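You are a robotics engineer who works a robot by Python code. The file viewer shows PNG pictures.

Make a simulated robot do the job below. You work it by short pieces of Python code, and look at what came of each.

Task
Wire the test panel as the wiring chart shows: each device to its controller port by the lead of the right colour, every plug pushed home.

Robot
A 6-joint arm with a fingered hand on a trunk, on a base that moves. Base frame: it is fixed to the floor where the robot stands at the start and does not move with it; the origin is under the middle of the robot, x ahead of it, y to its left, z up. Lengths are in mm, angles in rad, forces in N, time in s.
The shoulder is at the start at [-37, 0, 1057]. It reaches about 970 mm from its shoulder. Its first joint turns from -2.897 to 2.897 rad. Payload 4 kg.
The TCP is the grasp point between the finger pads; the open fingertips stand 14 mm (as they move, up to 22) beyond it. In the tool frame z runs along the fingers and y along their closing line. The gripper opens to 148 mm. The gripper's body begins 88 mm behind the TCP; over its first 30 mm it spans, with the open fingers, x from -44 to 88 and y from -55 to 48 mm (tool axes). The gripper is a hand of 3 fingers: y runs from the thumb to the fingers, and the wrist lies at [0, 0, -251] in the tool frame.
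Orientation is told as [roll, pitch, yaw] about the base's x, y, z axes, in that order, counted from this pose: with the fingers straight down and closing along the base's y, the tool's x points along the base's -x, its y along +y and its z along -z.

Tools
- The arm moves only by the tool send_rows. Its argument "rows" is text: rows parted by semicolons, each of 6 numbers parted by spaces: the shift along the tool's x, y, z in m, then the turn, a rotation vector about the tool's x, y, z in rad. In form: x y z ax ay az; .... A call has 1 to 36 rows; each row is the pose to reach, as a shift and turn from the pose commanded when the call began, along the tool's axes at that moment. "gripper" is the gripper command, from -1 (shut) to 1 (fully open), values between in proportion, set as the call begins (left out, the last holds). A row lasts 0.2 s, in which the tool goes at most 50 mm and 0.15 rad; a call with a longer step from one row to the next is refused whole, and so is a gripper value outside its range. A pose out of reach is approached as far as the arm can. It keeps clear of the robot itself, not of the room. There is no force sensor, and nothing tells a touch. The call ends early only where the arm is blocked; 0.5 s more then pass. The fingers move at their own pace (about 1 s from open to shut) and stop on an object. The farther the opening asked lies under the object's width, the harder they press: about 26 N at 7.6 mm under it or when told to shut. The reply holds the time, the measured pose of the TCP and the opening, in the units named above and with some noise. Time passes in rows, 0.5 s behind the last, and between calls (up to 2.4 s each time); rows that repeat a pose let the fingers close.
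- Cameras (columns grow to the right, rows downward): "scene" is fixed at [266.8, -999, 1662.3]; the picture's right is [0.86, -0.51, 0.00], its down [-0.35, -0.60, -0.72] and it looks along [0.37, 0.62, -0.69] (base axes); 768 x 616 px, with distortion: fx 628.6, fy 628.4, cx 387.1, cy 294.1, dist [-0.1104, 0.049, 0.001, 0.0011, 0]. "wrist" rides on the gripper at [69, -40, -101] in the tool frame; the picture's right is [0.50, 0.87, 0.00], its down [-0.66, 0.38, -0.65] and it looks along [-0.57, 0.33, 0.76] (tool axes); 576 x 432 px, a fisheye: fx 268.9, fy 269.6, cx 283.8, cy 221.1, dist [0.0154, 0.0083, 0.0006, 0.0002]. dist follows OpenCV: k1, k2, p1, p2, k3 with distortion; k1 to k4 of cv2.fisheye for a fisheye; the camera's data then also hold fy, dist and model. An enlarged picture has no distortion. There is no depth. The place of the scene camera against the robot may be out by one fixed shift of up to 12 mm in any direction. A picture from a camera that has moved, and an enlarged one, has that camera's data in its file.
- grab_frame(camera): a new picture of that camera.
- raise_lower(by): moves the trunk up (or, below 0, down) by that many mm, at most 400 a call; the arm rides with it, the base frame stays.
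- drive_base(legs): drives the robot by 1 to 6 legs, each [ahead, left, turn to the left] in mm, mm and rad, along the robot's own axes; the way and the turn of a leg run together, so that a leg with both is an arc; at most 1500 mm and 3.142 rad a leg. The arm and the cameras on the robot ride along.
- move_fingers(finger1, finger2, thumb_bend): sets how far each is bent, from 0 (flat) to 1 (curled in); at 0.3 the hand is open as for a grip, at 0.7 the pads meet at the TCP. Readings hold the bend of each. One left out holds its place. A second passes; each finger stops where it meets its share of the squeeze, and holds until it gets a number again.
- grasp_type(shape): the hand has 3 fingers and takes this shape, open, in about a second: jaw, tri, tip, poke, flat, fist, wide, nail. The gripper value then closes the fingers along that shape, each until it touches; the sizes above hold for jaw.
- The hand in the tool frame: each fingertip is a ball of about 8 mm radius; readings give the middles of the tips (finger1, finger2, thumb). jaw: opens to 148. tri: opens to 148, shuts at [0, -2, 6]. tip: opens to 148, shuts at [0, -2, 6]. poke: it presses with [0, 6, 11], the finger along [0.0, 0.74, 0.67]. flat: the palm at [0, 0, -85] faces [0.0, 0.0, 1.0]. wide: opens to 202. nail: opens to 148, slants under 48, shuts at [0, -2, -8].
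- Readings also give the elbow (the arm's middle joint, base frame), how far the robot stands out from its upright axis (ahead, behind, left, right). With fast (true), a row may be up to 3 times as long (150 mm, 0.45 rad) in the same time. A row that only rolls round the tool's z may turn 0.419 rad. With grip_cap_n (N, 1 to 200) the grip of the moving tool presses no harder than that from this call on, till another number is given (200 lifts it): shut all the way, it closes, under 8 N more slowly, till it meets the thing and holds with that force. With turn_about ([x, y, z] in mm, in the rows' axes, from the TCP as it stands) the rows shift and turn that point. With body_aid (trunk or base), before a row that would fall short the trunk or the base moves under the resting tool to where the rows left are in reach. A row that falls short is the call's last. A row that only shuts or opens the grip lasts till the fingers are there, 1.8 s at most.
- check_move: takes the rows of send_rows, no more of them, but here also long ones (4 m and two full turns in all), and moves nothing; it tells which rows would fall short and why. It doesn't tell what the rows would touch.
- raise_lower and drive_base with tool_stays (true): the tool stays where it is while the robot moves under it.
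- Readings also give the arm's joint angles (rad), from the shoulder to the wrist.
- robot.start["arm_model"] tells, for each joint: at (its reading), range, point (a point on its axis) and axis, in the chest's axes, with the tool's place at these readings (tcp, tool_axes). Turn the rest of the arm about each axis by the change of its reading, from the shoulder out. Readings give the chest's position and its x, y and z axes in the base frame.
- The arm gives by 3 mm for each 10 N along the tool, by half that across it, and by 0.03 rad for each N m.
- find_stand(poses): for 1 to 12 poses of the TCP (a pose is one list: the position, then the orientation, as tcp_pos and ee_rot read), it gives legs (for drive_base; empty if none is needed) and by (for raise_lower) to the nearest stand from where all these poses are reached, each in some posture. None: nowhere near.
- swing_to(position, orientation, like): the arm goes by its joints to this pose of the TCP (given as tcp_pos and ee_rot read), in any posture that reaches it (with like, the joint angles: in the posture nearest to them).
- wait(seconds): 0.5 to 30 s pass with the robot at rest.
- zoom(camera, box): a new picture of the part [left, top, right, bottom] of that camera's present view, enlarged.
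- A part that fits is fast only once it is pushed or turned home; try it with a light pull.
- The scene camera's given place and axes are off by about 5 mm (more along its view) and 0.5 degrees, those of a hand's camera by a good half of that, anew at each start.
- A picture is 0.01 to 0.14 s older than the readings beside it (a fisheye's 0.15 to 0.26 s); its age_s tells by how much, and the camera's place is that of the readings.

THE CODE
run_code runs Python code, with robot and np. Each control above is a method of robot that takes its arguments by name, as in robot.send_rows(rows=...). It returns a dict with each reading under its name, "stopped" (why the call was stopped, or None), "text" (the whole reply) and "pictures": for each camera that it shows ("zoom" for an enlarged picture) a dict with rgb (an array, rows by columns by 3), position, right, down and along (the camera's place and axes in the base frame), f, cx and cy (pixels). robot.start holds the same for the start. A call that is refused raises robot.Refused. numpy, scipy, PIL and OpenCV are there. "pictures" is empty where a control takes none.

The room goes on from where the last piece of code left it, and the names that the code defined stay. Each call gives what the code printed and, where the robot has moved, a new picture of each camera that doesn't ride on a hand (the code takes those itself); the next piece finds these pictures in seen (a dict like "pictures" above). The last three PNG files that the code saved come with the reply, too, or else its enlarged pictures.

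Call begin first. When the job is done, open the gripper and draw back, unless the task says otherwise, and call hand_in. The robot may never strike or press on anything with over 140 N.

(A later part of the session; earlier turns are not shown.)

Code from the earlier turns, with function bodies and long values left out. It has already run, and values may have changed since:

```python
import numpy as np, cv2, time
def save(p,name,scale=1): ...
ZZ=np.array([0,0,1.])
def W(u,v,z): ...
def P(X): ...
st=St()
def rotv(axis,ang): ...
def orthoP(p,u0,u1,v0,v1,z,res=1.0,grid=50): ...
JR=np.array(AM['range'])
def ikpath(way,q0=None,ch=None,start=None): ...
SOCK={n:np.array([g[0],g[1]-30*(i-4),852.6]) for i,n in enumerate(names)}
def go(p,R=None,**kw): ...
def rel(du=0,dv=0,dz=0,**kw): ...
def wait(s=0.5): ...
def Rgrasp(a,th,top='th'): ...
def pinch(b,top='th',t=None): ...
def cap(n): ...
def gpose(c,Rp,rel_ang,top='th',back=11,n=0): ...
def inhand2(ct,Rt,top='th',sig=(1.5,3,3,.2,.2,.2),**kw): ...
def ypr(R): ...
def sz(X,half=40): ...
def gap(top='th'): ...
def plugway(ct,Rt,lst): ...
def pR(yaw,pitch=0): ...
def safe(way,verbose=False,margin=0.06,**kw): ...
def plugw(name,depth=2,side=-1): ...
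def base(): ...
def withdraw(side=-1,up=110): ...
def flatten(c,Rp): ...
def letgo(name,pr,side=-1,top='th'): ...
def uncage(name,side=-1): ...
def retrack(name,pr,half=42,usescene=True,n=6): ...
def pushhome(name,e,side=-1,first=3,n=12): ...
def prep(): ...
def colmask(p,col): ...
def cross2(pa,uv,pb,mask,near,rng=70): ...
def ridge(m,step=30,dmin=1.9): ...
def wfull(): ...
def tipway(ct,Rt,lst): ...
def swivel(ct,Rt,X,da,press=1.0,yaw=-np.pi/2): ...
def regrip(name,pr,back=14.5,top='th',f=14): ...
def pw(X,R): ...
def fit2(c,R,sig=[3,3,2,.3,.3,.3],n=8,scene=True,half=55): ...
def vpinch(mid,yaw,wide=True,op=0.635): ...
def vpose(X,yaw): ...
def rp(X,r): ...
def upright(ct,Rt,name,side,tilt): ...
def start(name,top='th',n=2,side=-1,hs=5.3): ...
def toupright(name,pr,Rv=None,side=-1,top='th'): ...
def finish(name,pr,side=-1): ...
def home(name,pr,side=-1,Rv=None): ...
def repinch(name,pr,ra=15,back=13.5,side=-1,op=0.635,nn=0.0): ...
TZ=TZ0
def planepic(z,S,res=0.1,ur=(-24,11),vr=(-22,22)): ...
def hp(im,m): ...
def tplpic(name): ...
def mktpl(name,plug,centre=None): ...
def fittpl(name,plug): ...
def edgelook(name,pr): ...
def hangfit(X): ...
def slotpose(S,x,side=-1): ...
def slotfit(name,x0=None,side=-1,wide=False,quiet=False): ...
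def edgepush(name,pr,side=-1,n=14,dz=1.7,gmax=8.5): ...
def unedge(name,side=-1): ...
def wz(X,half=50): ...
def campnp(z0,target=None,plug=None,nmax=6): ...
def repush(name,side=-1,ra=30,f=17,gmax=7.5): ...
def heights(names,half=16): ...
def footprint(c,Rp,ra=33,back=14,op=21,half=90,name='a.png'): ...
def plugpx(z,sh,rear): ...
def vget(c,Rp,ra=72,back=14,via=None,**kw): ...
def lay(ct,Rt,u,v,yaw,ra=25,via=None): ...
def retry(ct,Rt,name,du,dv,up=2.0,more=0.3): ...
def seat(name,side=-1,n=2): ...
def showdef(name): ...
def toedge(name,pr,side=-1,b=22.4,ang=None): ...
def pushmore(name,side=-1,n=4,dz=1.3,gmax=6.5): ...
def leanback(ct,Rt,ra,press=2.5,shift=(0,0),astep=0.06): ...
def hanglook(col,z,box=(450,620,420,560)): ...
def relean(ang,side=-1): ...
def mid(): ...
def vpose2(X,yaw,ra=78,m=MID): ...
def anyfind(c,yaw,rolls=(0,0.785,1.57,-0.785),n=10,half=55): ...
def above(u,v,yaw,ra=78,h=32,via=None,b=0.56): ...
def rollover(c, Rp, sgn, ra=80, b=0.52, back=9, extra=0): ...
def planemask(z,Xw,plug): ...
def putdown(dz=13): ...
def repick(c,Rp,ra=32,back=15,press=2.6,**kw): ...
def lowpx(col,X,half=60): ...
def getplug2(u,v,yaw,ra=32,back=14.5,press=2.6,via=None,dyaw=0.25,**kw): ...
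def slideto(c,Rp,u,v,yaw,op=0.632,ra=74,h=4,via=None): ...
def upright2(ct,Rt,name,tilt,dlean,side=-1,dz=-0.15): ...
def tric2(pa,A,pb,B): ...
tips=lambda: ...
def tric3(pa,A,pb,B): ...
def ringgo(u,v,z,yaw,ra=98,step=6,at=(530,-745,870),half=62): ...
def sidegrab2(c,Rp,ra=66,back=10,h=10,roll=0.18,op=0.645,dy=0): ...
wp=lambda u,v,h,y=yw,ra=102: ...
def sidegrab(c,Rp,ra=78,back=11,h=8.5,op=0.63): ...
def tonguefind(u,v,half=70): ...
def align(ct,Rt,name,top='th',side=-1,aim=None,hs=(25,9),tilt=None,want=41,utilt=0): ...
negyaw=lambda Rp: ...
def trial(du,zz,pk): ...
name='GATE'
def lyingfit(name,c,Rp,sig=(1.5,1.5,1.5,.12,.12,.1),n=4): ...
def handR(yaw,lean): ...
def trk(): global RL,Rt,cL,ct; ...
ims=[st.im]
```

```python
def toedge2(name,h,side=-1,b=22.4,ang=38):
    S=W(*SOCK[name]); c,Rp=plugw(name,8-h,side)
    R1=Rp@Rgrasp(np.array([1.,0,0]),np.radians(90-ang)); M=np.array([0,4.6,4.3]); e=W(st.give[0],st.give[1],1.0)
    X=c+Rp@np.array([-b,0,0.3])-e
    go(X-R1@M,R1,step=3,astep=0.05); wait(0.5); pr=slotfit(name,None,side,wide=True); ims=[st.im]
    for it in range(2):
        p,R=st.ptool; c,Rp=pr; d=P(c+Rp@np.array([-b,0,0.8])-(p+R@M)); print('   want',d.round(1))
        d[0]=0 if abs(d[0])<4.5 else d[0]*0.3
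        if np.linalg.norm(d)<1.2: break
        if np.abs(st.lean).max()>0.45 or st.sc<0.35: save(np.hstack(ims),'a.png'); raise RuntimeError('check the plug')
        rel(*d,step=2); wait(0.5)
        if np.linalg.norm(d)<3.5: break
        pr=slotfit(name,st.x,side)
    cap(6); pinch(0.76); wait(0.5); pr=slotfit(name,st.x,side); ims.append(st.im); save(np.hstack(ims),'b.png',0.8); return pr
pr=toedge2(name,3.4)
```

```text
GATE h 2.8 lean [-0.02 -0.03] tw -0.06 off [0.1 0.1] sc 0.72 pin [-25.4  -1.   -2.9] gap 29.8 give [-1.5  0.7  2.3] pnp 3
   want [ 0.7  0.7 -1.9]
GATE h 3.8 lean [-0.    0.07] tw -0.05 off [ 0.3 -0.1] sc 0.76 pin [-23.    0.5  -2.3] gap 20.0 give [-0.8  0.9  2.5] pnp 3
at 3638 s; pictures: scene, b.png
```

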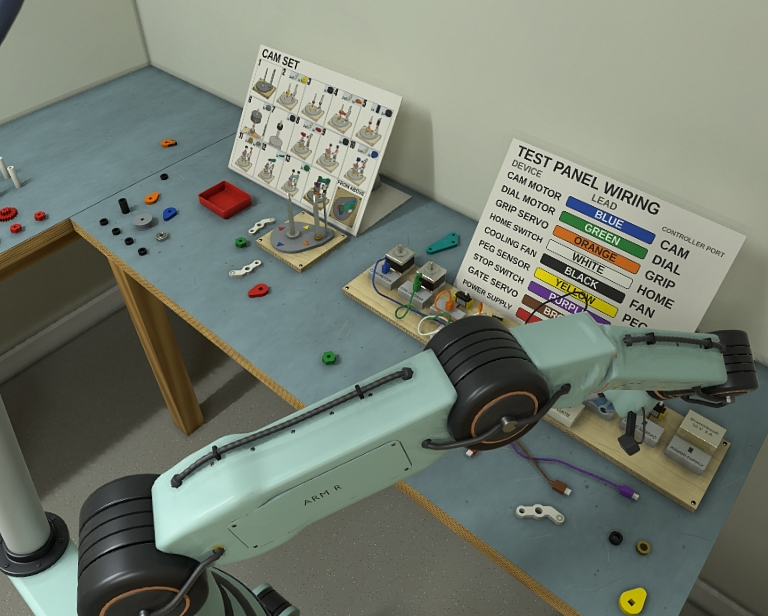

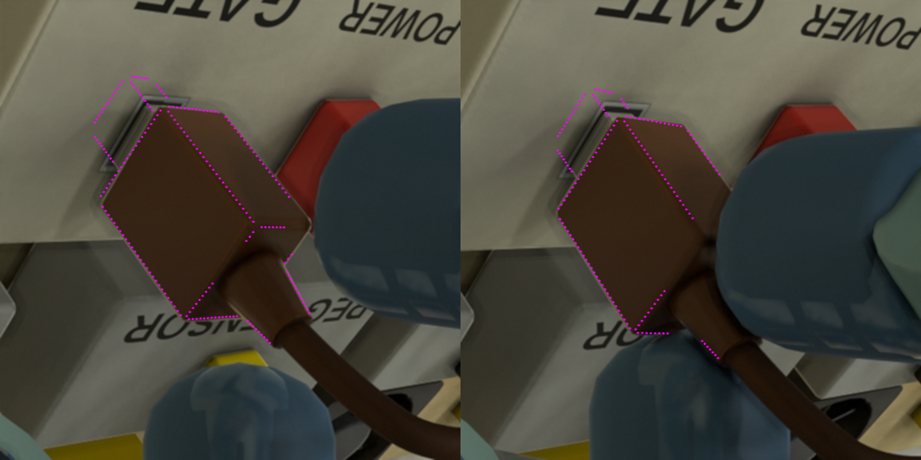

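```python
if abs(st.pin[2])<3.6 and st.pin[0]<-20 and st.h<7: pr=edgepush(name,pr,gmax=9)
```

```text
GATE h 3.8 lean [0.   0.03] tw -0.06 off [ 0.2 -0. ] sc 0.77 pin [-22.9   0.   -2.6] gap 20.4 give [-1.4  0.7  2.8] pnp 3
GATE h 3.7 lean [-0.01  0.04] tw -0.05 off [ 0.3 -0.2] sc 0.77 pin [-23.4  -1.   -2.1] gap 18.4 give [-1.3  0.9  3.3] pnp 3
GATE h 3.8 lean [0.   0.05] tw -0.05 off [ 0.2 -0.1] sc 0.76 pin [-23.1  -0.4  -2.3] gap 17.6 give [-1.3 -0.2  4.5] pnp 3
GATE h 3.8 lean [ 0.01 -0.  ] tw -0.04 off [ 0.1 -0. ] sc 0.77 pin [-22.8  -0.2  -2.3] gap 17.2 give [-1.3  0.4  5.5] pnp 3
GATE h 3.8 lean [ 0.02 -0.01] tw -0.03 off [0.1 0. ] sc 0.77 pin [-21.7   0.3  -2.4] gap 18.9 give [-1.1  0.1  5.9] pnp 3
GATE h 0.2 lean [-0.03 -0.06] tw -0.03 off [-0.  -0.2] sc 0.75 pin [-22.3  -0.3  -1.7] gap 18.9 give [-1.   0.6  4.6] pnp 3
GATE h -0.4 lean [-0.04 -0.07] tw -0.04 off [ 0.1 -0. ] sc 0.75 pin [-22.4  -0.8  -1.1] gap 18.9 give [-1.1  0.2  5.7] pnp 3
at 3646 s; pictures: scene, a.png
```

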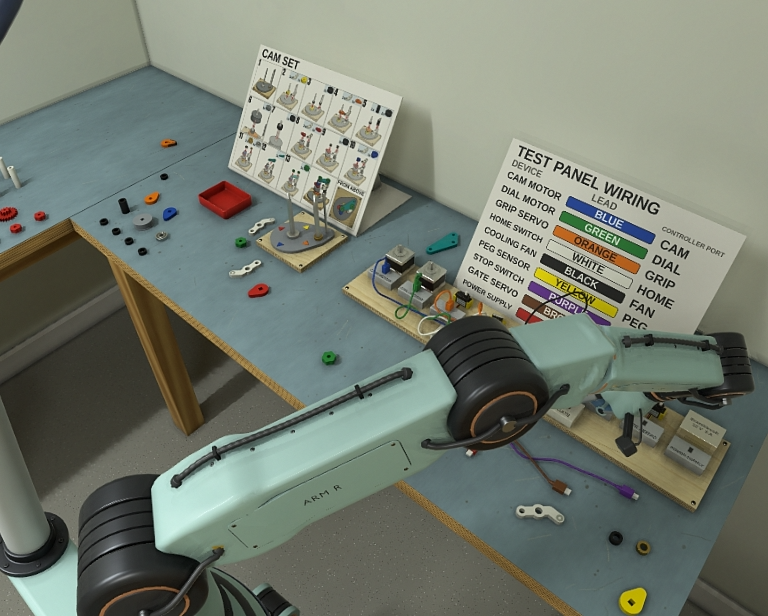

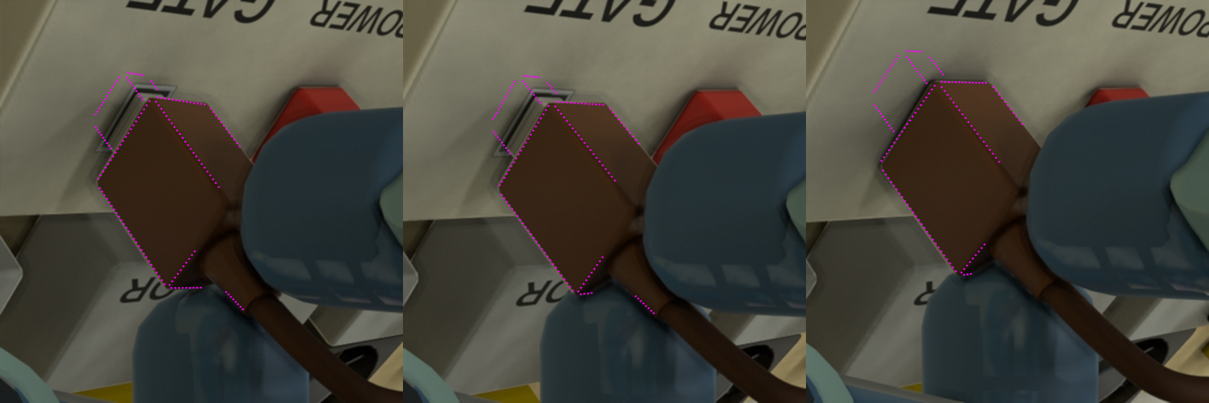

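```python
pr=unedge(name); st.tpl=None; withdraw()
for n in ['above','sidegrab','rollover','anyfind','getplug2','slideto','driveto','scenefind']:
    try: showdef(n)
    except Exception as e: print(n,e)
```

```text
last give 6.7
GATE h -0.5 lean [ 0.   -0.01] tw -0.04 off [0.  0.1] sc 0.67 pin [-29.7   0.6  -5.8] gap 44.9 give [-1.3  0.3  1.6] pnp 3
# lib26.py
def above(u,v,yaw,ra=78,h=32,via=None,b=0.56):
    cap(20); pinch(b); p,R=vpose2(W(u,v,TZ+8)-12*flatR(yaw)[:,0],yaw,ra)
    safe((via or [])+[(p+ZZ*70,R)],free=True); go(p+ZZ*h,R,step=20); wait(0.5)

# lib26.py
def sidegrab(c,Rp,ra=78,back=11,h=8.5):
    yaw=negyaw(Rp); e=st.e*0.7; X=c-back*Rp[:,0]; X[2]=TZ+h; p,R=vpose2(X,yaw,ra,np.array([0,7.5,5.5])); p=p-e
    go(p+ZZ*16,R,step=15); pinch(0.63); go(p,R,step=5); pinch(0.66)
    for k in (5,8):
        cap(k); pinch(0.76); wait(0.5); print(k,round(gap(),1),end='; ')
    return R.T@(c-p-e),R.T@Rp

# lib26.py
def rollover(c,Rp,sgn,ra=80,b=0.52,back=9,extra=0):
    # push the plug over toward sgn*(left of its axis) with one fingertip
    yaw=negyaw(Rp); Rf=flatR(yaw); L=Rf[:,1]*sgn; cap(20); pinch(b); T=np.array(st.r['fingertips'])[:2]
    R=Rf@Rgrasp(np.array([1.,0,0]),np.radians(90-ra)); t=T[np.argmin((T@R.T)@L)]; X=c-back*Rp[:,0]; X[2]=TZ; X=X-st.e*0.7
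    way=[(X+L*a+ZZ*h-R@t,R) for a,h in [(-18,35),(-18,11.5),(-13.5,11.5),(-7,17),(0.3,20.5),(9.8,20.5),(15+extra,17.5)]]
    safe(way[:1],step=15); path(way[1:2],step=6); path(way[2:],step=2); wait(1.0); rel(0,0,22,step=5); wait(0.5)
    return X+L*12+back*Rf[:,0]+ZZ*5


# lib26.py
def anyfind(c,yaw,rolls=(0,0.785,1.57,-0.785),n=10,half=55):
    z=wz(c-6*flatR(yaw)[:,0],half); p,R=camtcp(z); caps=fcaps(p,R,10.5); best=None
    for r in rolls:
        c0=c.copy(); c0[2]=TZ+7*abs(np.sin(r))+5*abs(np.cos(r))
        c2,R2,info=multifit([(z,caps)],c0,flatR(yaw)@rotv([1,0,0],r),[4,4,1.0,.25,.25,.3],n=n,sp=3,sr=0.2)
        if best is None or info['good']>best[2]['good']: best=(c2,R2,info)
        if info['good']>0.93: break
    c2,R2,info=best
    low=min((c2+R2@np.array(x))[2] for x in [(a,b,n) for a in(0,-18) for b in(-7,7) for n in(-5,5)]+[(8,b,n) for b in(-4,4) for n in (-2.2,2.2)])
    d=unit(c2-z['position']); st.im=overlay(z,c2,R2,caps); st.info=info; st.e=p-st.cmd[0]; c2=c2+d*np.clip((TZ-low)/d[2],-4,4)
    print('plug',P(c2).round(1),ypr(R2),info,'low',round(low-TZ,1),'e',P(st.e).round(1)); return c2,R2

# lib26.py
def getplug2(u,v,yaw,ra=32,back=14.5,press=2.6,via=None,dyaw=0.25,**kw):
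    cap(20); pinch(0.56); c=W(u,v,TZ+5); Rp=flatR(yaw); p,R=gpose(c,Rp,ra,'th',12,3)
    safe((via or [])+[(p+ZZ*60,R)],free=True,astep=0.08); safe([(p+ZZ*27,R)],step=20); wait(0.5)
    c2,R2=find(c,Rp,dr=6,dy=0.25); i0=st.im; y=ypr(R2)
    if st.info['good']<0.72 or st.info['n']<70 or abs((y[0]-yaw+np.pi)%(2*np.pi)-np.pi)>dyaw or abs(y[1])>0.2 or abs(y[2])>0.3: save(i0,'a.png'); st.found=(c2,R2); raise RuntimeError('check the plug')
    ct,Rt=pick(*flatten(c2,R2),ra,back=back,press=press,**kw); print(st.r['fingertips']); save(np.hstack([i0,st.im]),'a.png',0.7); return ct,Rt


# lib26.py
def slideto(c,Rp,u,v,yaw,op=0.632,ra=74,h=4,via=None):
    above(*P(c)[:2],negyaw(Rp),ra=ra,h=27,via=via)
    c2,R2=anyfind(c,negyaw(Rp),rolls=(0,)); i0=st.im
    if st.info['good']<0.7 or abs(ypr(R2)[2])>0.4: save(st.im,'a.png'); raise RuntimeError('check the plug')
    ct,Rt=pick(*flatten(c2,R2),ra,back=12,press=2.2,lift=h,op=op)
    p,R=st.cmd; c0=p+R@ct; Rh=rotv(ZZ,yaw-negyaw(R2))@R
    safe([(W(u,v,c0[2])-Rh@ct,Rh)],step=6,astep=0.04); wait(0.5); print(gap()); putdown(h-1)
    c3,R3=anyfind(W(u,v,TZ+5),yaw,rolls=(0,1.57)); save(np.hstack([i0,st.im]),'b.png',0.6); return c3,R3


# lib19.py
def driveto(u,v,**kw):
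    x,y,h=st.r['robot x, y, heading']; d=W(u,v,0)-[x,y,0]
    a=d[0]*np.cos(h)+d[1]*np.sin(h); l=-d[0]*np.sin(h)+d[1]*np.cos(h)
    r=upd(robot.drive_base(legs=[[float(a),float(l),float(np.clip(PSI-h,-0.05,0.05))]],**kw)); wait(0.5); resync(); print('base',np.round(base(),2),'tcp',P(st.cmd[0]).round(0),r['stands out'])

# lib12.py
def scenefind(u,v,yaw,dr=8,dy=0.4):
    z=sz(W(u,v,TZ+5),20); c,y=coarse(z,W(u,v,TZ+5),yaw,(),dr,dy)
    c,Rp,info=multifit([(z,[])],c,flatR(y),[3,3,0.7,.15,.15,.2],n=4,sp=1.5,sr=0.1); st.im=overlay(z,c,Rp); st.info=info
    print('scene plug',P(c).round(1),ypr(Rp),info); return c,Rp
at 3655 s; pictures: scene, b.png
```

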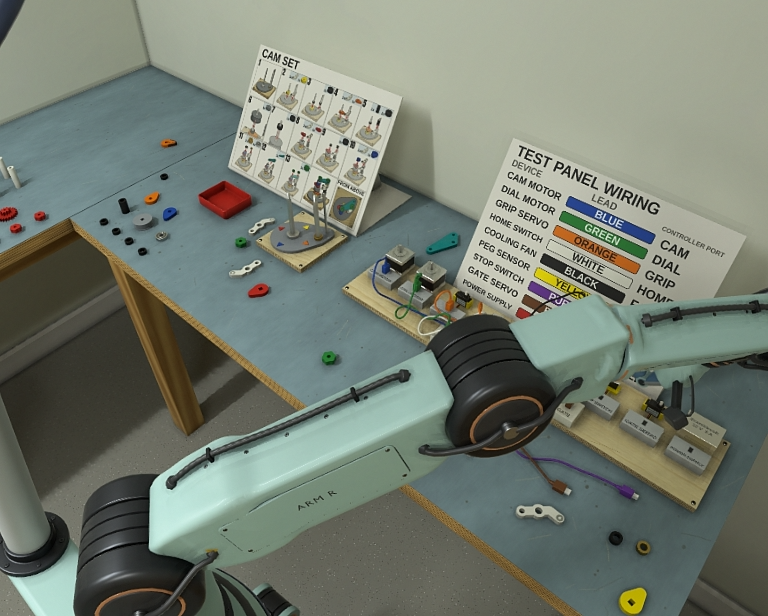

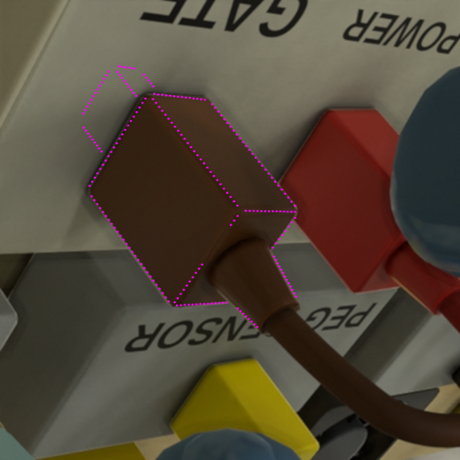

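```python
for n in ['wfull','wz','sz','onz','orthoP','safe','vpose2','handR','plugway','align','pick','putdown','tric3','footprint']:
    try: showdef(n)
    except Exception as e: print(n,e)
print(P(st.cmd[0]))
```

```text
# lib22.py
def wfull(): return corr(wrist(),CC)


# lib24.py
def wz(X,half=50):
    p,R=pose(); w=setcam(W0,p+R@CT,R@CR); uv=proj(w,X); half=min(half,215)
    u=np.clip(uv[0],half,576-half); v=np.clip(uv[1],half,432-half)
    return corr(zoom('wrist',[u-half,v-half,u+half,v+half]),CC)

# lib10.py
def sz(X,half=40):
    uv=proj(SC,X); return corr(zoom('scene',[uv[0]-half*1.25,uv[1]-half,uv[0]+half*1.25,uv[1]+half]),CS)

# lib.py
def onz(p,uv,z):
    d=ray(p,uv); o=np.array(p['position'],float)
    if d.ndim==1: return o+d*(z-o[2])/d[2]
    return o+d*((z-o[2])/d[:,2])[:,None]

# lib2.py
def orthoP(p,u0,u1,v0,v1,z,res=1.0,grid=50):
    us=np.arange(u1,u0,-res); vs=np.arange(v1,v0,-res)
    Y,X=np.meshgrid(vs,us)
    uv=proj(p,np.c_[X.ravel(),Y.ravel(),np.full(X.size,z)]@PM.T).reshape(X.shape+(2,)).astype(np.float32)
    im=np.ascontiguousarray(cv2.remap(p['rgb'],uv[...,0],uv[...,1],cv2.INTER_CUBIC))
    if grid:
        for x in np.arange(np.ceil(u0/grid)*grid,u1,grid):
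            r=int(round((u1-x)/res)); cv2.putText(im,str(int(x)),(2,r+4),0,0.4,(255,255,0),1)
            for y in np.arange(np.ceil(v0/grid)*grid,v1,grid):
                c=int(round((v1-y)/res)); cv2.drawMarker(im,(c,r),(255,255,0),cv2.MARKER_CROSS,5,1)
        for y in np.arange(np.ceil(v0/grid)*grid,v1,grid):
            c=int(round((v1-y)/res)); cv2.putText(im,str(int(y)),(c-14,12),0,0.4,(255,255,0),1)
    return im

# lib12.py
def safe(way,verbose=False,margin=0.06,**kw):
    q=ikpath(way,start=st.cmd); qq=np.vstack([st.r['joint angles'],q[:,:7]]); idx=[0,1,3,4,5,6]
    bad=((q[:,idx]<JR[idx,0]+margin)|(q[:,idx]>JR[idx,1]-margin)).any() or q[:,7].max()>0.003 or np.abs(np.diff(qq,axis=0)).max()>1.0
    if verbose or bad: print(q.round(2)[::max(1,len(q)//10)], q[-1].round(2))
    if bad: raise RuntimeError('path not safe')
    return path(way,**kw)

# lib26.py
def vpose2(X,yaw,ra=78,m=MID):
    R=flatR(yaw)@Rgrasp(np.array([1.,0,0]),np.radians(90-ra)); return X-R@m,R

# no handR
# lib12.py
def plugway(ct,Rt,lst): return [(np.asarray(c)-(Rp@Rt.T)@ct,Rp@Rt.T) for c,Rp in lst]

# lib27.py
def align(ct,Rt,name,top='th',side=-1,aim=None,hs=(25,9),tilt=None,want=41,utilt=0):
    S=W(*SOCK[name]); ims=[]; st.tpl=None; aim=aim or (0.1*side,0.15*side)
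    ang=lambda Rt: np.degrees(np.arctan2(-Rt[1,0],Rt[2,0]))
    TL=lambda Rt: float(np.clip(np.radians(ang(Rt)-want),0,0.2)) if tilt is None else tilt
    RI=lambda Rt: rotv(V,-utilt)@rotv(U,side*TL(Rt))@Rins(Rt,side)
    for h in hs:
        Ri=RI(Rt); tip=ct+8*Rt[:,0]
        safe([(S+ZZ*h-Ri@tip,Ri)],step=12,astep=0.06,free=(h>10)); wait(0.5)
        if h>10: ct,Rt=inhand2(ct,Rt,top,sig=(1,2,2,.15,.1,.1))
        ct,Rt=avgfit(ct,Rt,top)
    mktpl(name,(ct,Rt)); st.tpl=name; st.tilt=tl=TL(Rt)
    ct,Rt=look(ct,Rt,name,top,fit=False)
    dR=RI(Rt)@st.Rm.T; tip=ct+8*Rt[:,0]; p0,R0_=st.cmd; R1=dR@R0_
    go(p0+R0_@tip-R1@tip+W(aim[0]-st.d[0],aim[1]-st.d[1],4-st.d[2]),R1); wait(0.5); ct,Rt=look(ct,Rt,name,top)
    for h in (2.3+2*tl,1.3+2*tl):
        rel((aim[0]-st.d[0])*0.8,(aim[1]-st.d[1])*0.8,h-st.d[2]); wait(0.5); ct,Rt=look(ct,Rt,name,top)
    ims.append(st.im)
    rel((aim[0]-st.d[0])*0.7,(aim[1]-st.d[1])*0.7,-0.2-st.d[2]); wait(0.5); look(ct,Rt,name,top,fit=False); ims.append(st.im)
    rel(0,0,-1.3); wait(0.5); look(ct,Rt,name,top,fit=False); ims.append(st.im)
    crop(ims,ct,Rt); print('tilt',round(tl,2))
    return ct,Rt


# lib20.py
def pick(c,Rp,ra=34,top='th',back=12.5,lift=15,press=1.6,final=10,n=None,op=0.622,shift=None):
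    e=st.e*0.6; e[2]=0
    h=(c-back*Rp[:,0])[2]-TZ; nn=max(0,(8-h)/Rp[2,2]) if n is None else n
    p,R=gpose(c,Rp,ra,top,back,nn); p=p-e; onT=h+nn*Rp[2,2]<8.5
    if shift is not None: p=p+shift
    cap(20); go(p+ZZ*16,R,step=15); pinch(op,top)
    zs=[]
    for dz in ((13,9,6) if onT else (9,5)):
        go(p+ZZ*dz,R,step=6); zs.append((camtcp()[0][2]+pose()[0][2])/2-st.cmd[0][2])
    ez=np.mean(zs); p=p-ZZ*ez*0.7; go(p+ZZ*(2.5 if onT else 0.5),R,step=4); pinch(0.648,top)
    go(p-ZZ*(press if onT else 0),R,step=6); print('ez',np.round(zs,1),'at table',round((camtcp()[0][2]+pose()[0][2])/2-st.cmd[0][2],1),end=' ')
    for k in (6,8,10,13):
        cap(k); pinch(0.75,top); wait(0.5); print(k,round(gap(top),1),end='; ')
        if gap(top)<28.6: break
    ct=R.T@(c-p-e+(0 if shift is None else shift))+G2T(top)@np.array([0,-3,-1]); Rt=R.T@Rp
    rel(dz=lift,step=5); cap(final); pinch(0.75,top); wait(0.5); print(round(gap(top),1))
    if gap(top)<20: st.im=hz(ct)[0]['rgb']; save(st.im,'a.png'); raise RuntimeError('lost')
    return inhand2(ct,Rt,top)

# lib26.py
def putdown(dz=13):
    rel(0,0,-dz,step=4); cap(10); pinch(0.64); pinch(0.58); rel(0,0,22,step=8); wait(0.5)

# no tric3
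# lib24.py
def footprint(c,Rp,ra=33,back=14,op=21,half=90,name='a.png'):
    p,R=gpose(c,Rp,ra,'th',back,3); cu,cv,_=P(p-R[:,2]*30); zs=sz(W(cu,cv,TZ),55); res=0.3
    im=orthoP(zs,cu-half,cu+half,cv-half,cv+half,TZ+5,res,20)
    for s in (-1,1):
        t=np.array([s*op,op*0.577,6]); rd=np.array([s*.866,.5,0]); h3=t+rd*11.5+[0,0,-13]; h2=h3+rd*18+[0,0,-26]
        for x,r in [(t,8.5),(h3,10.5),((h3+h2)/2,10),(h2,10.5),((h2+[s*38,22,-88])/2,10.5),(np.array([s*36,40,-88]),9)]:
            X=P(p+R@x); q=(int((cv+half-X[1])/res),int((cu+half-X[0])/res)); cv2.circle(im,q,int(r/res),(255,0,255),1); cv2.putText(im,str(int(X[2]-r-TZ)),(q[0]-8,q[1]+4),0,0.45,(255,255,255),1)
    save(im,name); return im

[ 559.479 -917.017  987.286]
at 3655 s; pictures: none, as the robot has not moved
```

```python
import inspect
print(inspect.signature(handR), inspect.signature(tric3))
cap(20); pinch(0.56)
p,R=vpose2(W(490,-1010,TZ+8),-1.6,70)
safe([(p+ZZ*190,R)],verbose=True,free=True); wait(0.5)
w=wfull(); z=sz(W(530,-900,TZ+30),130)
save(w['rgb'],'a.png',1.8); save(z['rgb'],'b.png'); save(orthoP(w,340,720,-1150,-700,TZ+3,0.45),'c.png')
```

```text
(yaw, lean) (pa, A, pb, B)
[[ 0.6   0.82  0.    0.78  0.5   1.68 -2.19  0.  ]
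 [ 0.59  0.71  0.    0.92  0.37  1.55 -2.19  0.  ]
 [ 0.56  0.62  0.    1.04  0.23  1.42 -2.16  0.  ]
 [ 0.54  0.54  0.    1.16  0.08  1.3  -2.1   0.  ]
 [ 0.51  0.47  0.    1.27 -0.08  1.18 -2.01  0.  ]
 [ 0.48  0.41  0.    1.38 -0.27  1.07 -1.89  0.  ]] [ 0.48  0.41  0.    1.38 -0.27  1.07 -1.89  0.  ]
at 3659 s; pictures: scene, a.png, b.png, c.png
```

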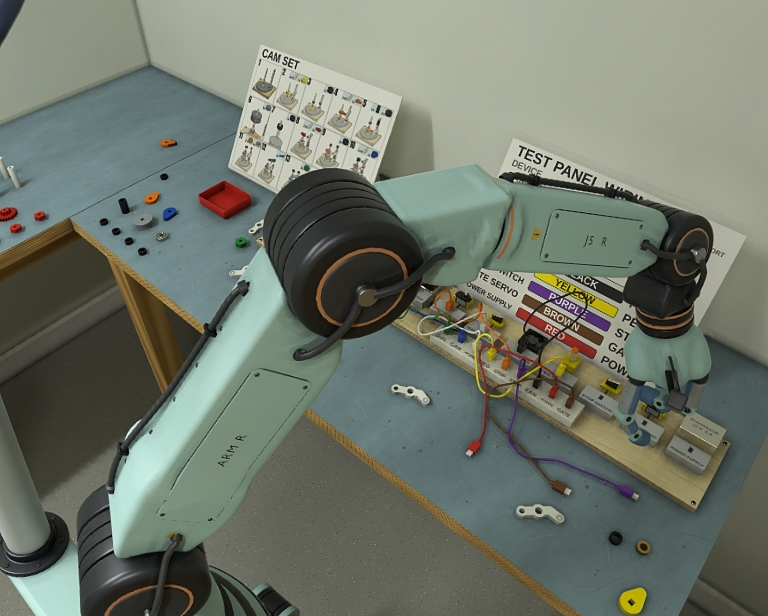

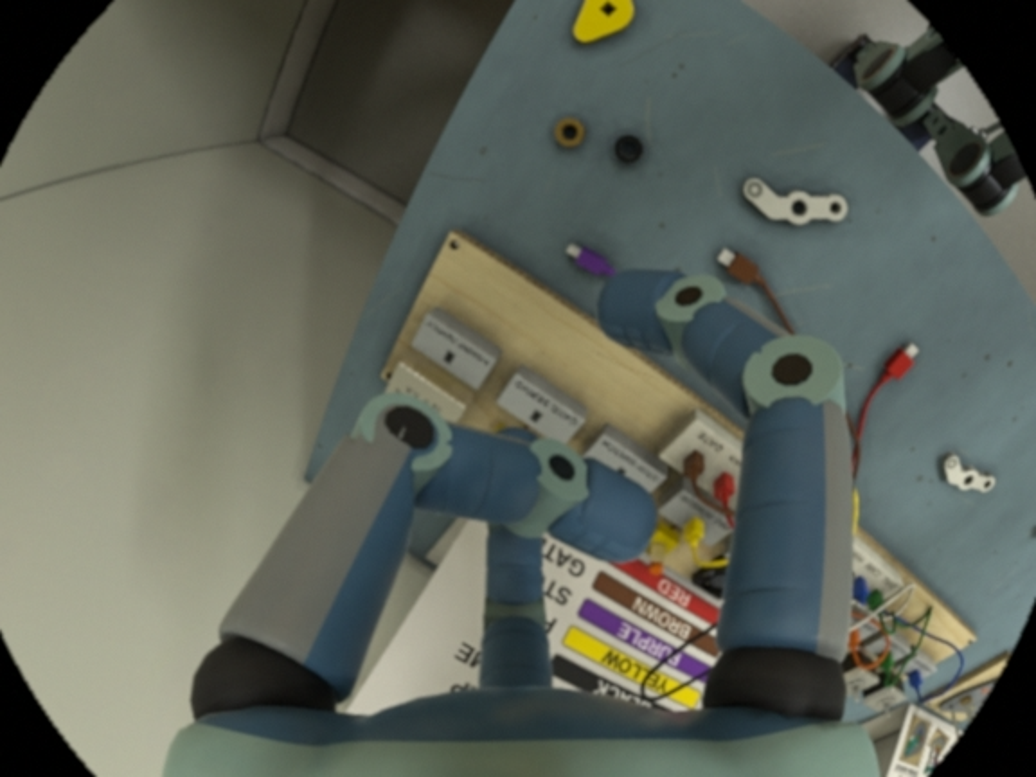

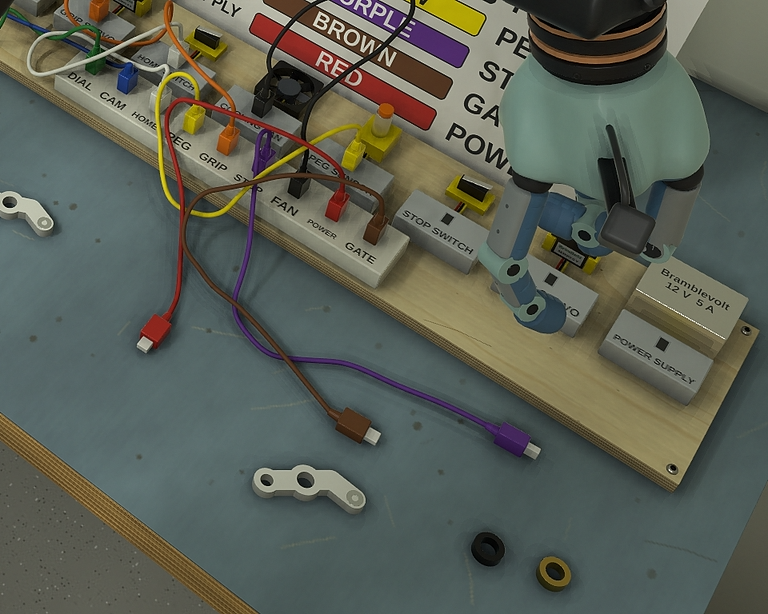

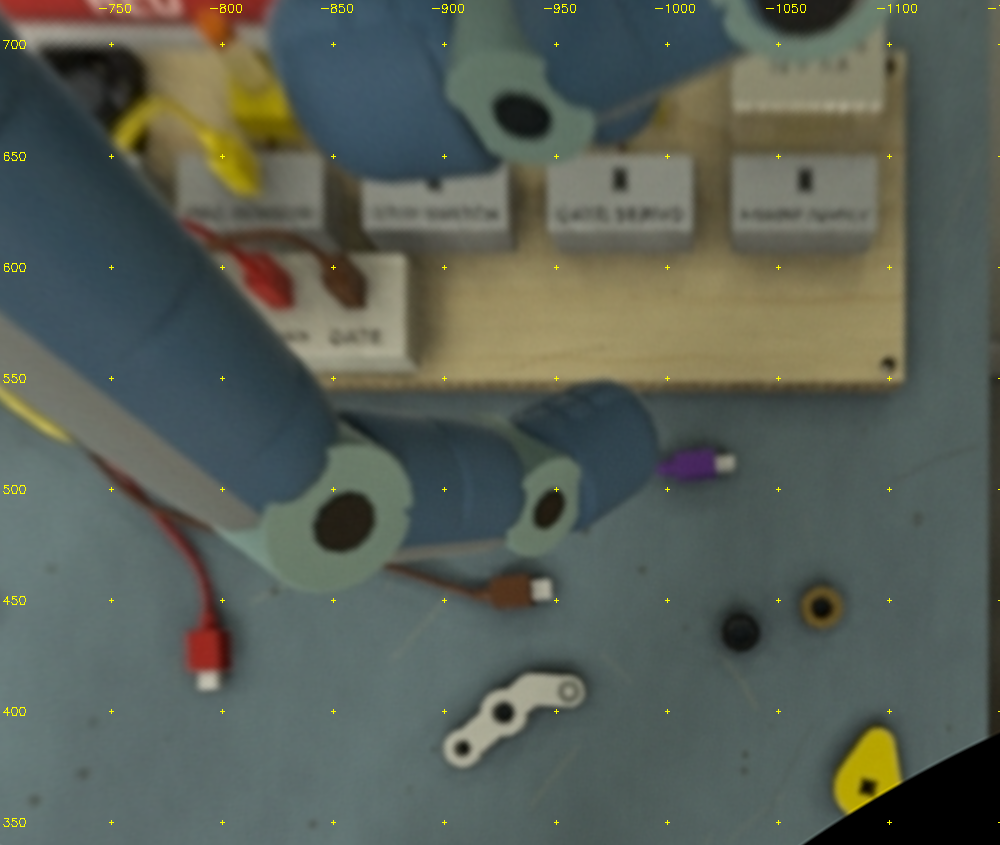

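```python
above(510,-1022,-1.55)
cA,RA=anyfind(W(512,-1022,TZ+7),-1.55,rolls=(1.57,0.8,-0.8,0)); save(st.im,'a.png'); save(wfull()['rgb'],'b.png',1.5)
```

```text
plug [  510.1 -1023.1   827.9] [-1.483  0.009  1.558] {'n': 157, 'good': 0.97} low 2.6 e [ 0.5 -0.1  1.6]
at 3663 s; pictures: scene, a.png, b.png
```

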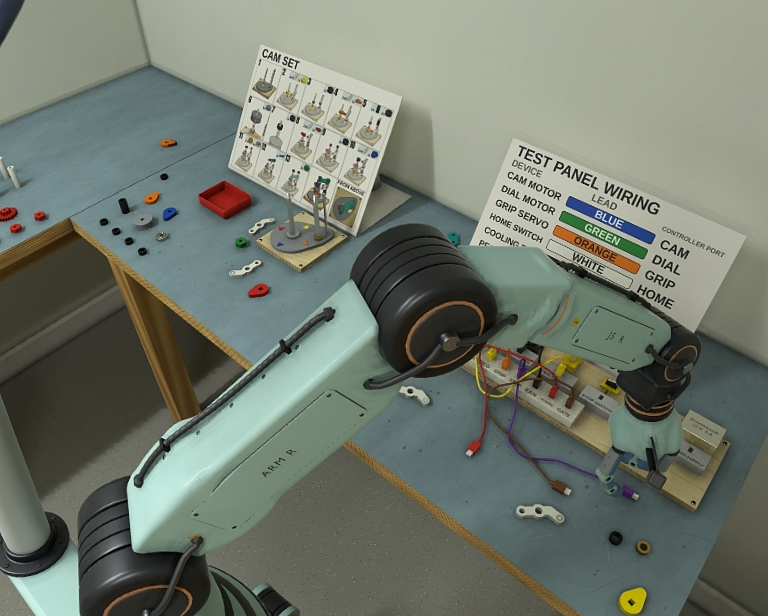

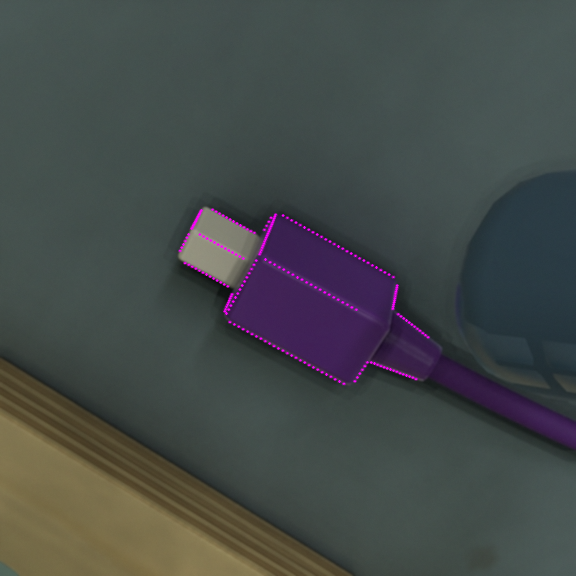

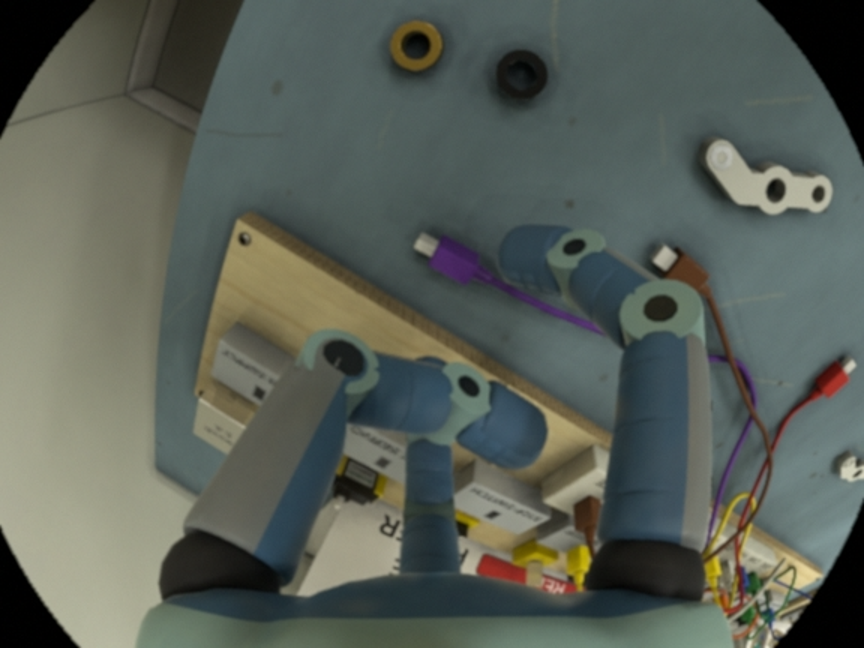

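```python
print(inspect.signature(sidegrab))
def sidegrab(c,Rp,ra=78,back=11,h=8.5,op=0.63):
    yaw=negyaw(Rp); e=st.e*0.7; X=c-back*Rp[:,0]; X[2]=TZ+h; p,R=vpose2(X,yaw,ra,np.array([0,7.5,5.5])); p=p-e
    go(p+ZZ*22,R,step=15); pinch(op); go(p,R,step=5); pinch(0.665)
    for k in (5,8):
        cap(k); pinch(0.76); wait(0.5); print(k,round(gap(),1),end='; ')
    return R.T@(c-p-e),R.T@Rp
ct,Rt=sidegrab(cA,RA,back=10,h=8.8,op=0.645)
rel(0,0,4,step=3); wait(0.5); print(gap())
save(wfull()['rgb'],'b.png',1.5)
```

```text
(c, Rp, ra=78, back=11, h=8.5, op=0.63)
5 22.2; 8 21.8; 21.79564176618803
at 3673 s; pictures: scene, b.png
```

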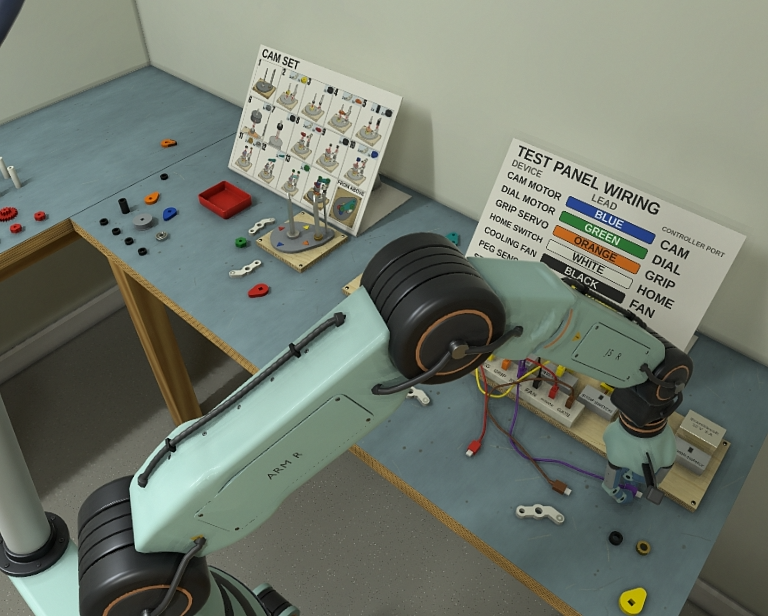

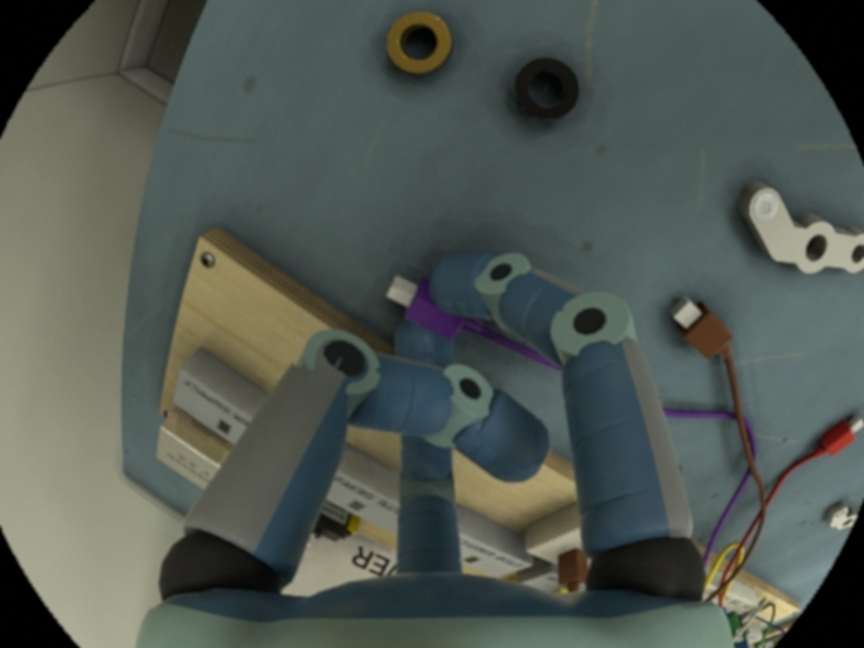

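```python
p,R=st.cmd; c0=p+R@ct; Rh=rotv(ZZ,-1.72-negyaw(RA))@R
safe([(W(463,-1010,c0[2])-Rh@ct,Rh)],step=6,astep=0.04); wait(0.5); print(gap())
rel(0,0,-3.5,step=3); cap(10); pinch(0.66); pinch(0.6); rel(0,0,28,step=8); wait(0.5)
cA,RA=anyfind(W(464,-1010,TZ+7),-1.7,rolls=(1.57,0)); save(st.im,'a.png'); save(wfull()['rgb'],'b.png',1.5)
```

```text
21.79564176618803
plug [  462.  -1012.2   827.8] [-1.737 -0.001  1.567] {'n': 126, 'good': 0.95} low 1.7 e [-0.5  0.3  0.2]
at 3681 s; pictures: scene, a.png, b.png
```

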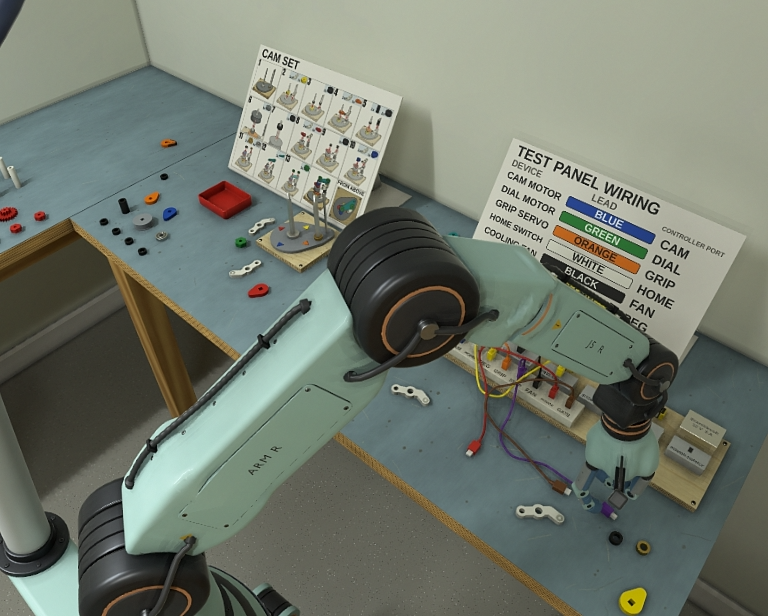

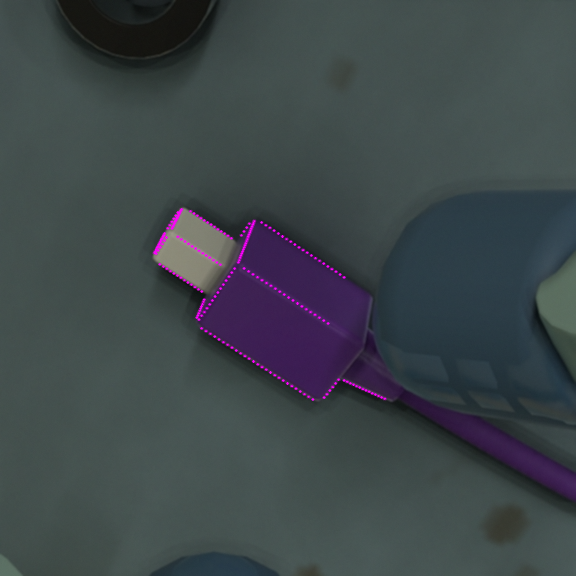

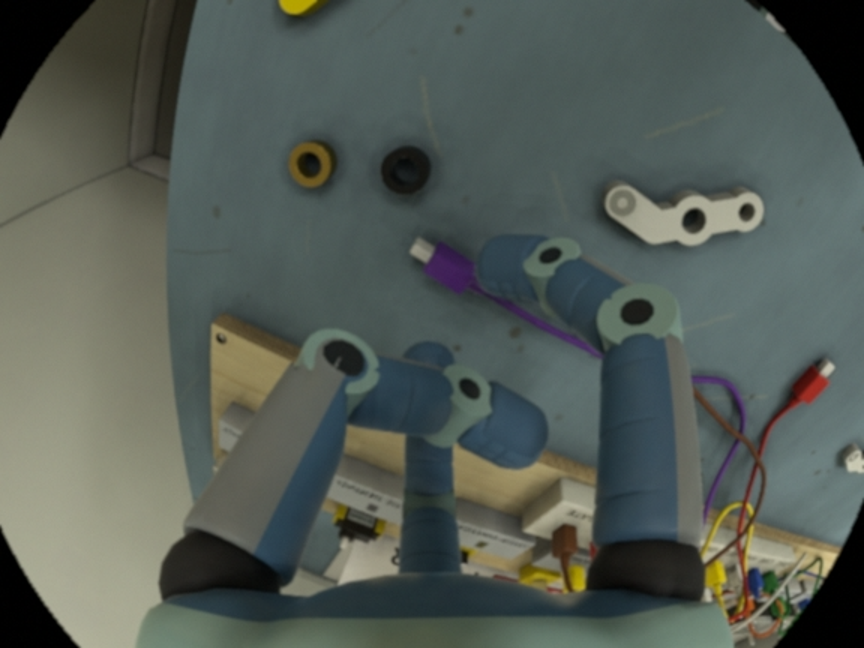

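```python
cn=rollover(cA,RA,+1,b=0.59)
cA,RA=anyfind(cn,-1.72,rolls=(0,1.57,0.8,-0.8)); save(st.im,'a.png'); save(sz(W(480,-930,TZ+10),90)['rgb'],'b.png')
```

```text
plug [  476.  -1012.7   825.9] [-1.607 -0.003  0.005] {'n': 119, 'good': 1.0} low 2.8 e [-0.9  0.2  1.7]
at 3693 s; pictures: scene, a.png, b.png
```

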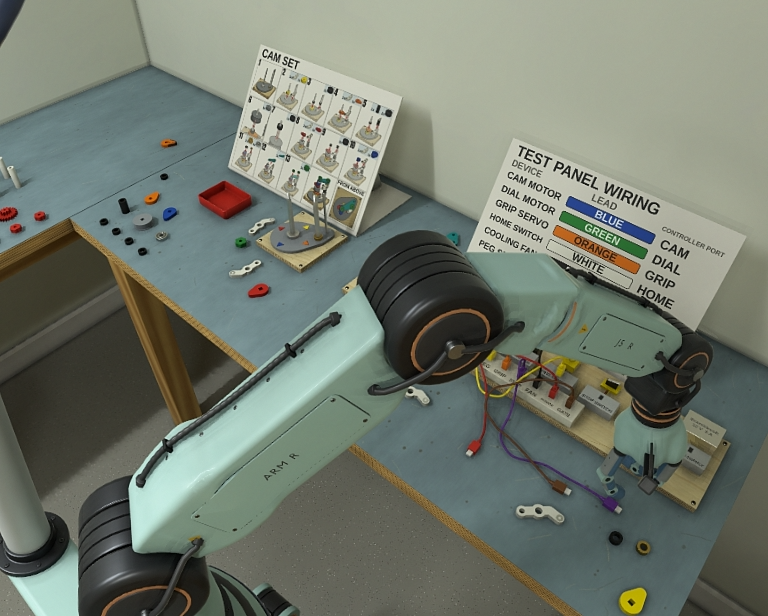

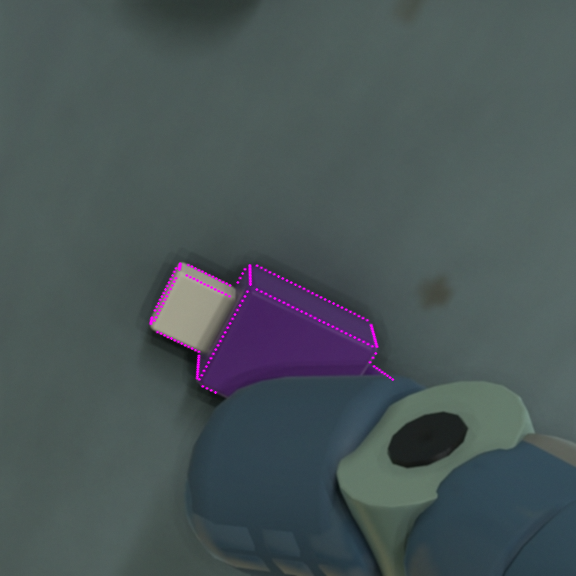

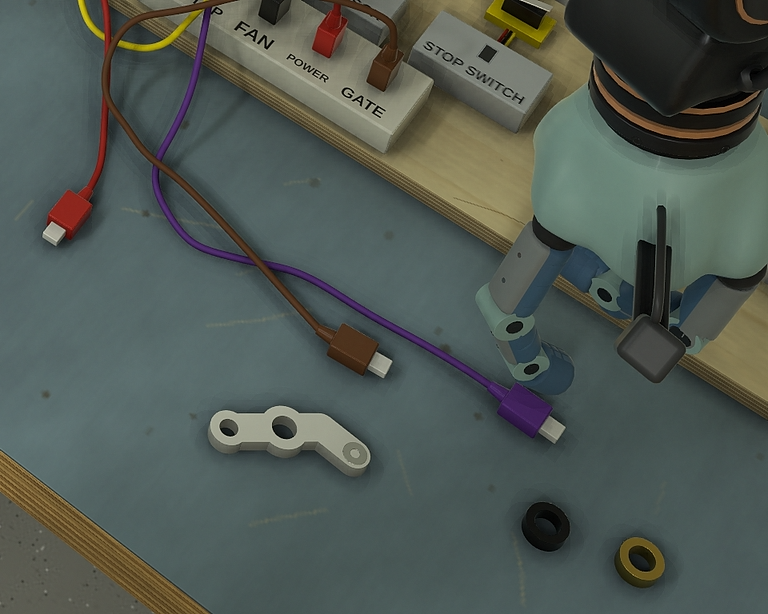

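```python
rel(0,0,90,step=25,free=True)
footprint(cA,RA,ra=33)
p,R=gpose(cA,RA,32,'th',12,3)
print(ikpath([(p+ZZ*100,R),(p,R)],start=st.cmd).round(2)[[0,-2,-1]], base(), JR)
```

```text
[[ 0.46  0.51  0.    1.41 -0.3   0.97 -1.72  0.  ]
 [ 0.2   0.63  0.    1.76 -1.34  1.   -0.68  0.  ]
 [ 0.19  0.73  0.    1.74 -1.39  0.99 -0.58  0.  ]] (np.float64(13.90502943245219), np.float64(-694.1020531279838), 0.007199999999999984) [[-2.862  2.862]
 [-1.466  2.059]
 [ 0.     0.   ]
 [ 0.035  2.566]
 [-2.862  2.862]
 [-2.007  2.007]
 [-3.002  3.002]]
at 3694 s; pictures: scene, a.png
```

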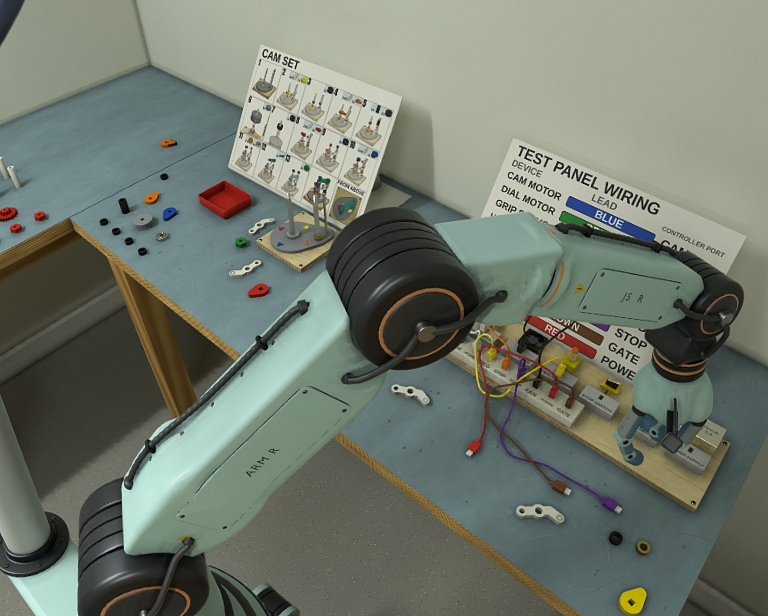

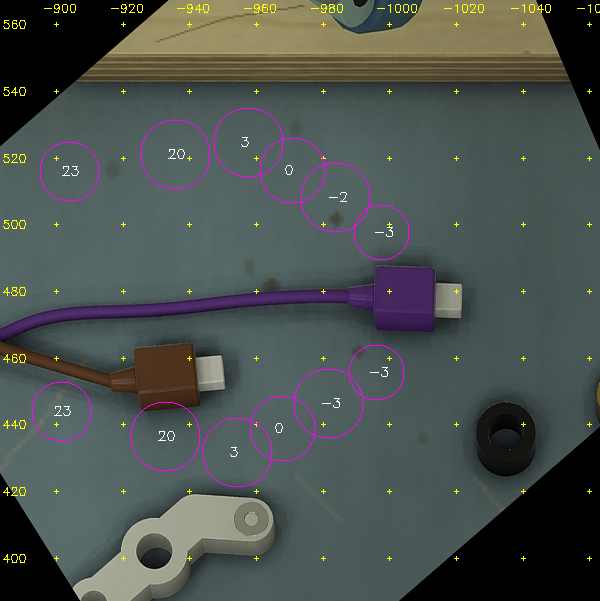

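```python
name='dSTOP'; S=W(*SOCK[name])
ct,Rt=getplug2(476,-1012.7,-1.607,ra=33,back=14,press=3.0,op=0.635)
```

```text
plug [  476.4 -1013.8   826.1] [-1.618 -0.014 -0.009] {'n': 152, 'good': 1.0} low 1.6 e [-0.1 -2.   1. ]
ez [1.  1.1 0.5] at table 2.7 6 27.8; 26.9
sh [-2.16  0.34 17.88] ang 34.9 ax_x 0.01 n_x -0.122 {'n': 109, 'good': 0.95} tips in plug frame [[-14.0, -13.7, 2.2], [-13.7, 13.2, 2.4]]
[[11.0, 5.3, 4.1], [-15.7, 7.5, 6.3], [-0.2, 28.1, -40.5]]
at 3710 s; pictures: scene, a.png
```

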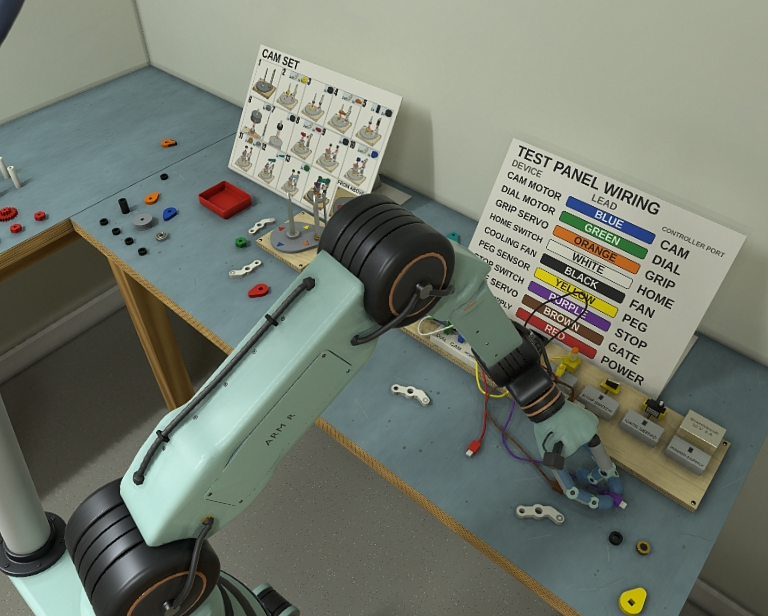

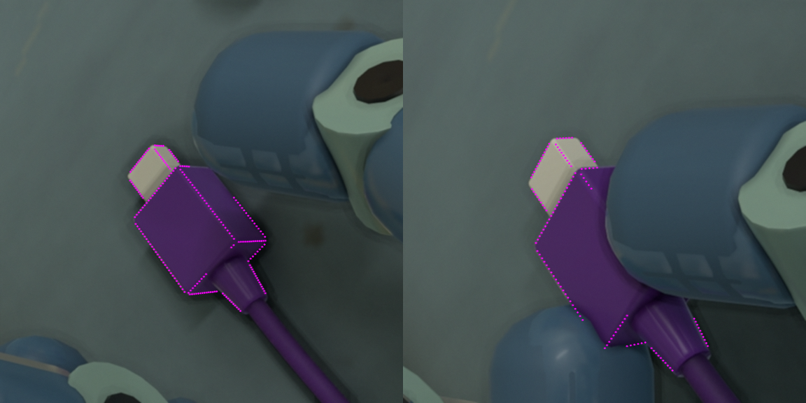

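```python
way=plugway(ct,Rt,[(W(490,-1000,865),pR(-1.6,0.15)),(W(530,-985,895),pR(-1.5,0.45)),(W(565,-975,915),pR(-1.4,0.8))])
safe(way,step=10,astep=0.06); wait(0.5); print(gap())
ct,Rt=inhand2(ct,Rt,'th',sig=(1,2,2,.2,.1,.1)); save(st.im,'a.png'); save(sz(W(520,-890,TZ+40),110)['rgb'],'b.png')
```

```text
26.186064996482386
sh [-2.21 -0.6  17.54] ang 38.8 ax_x 0.008 n_x -0.122 {'n': 106, 'good': 0.98} tips in plug frame [[-14.1, -13.7, 2.2], [-12.8, 12.4, 3.8]]
at 3715 s; pictures: scene, a.png, b.png
```

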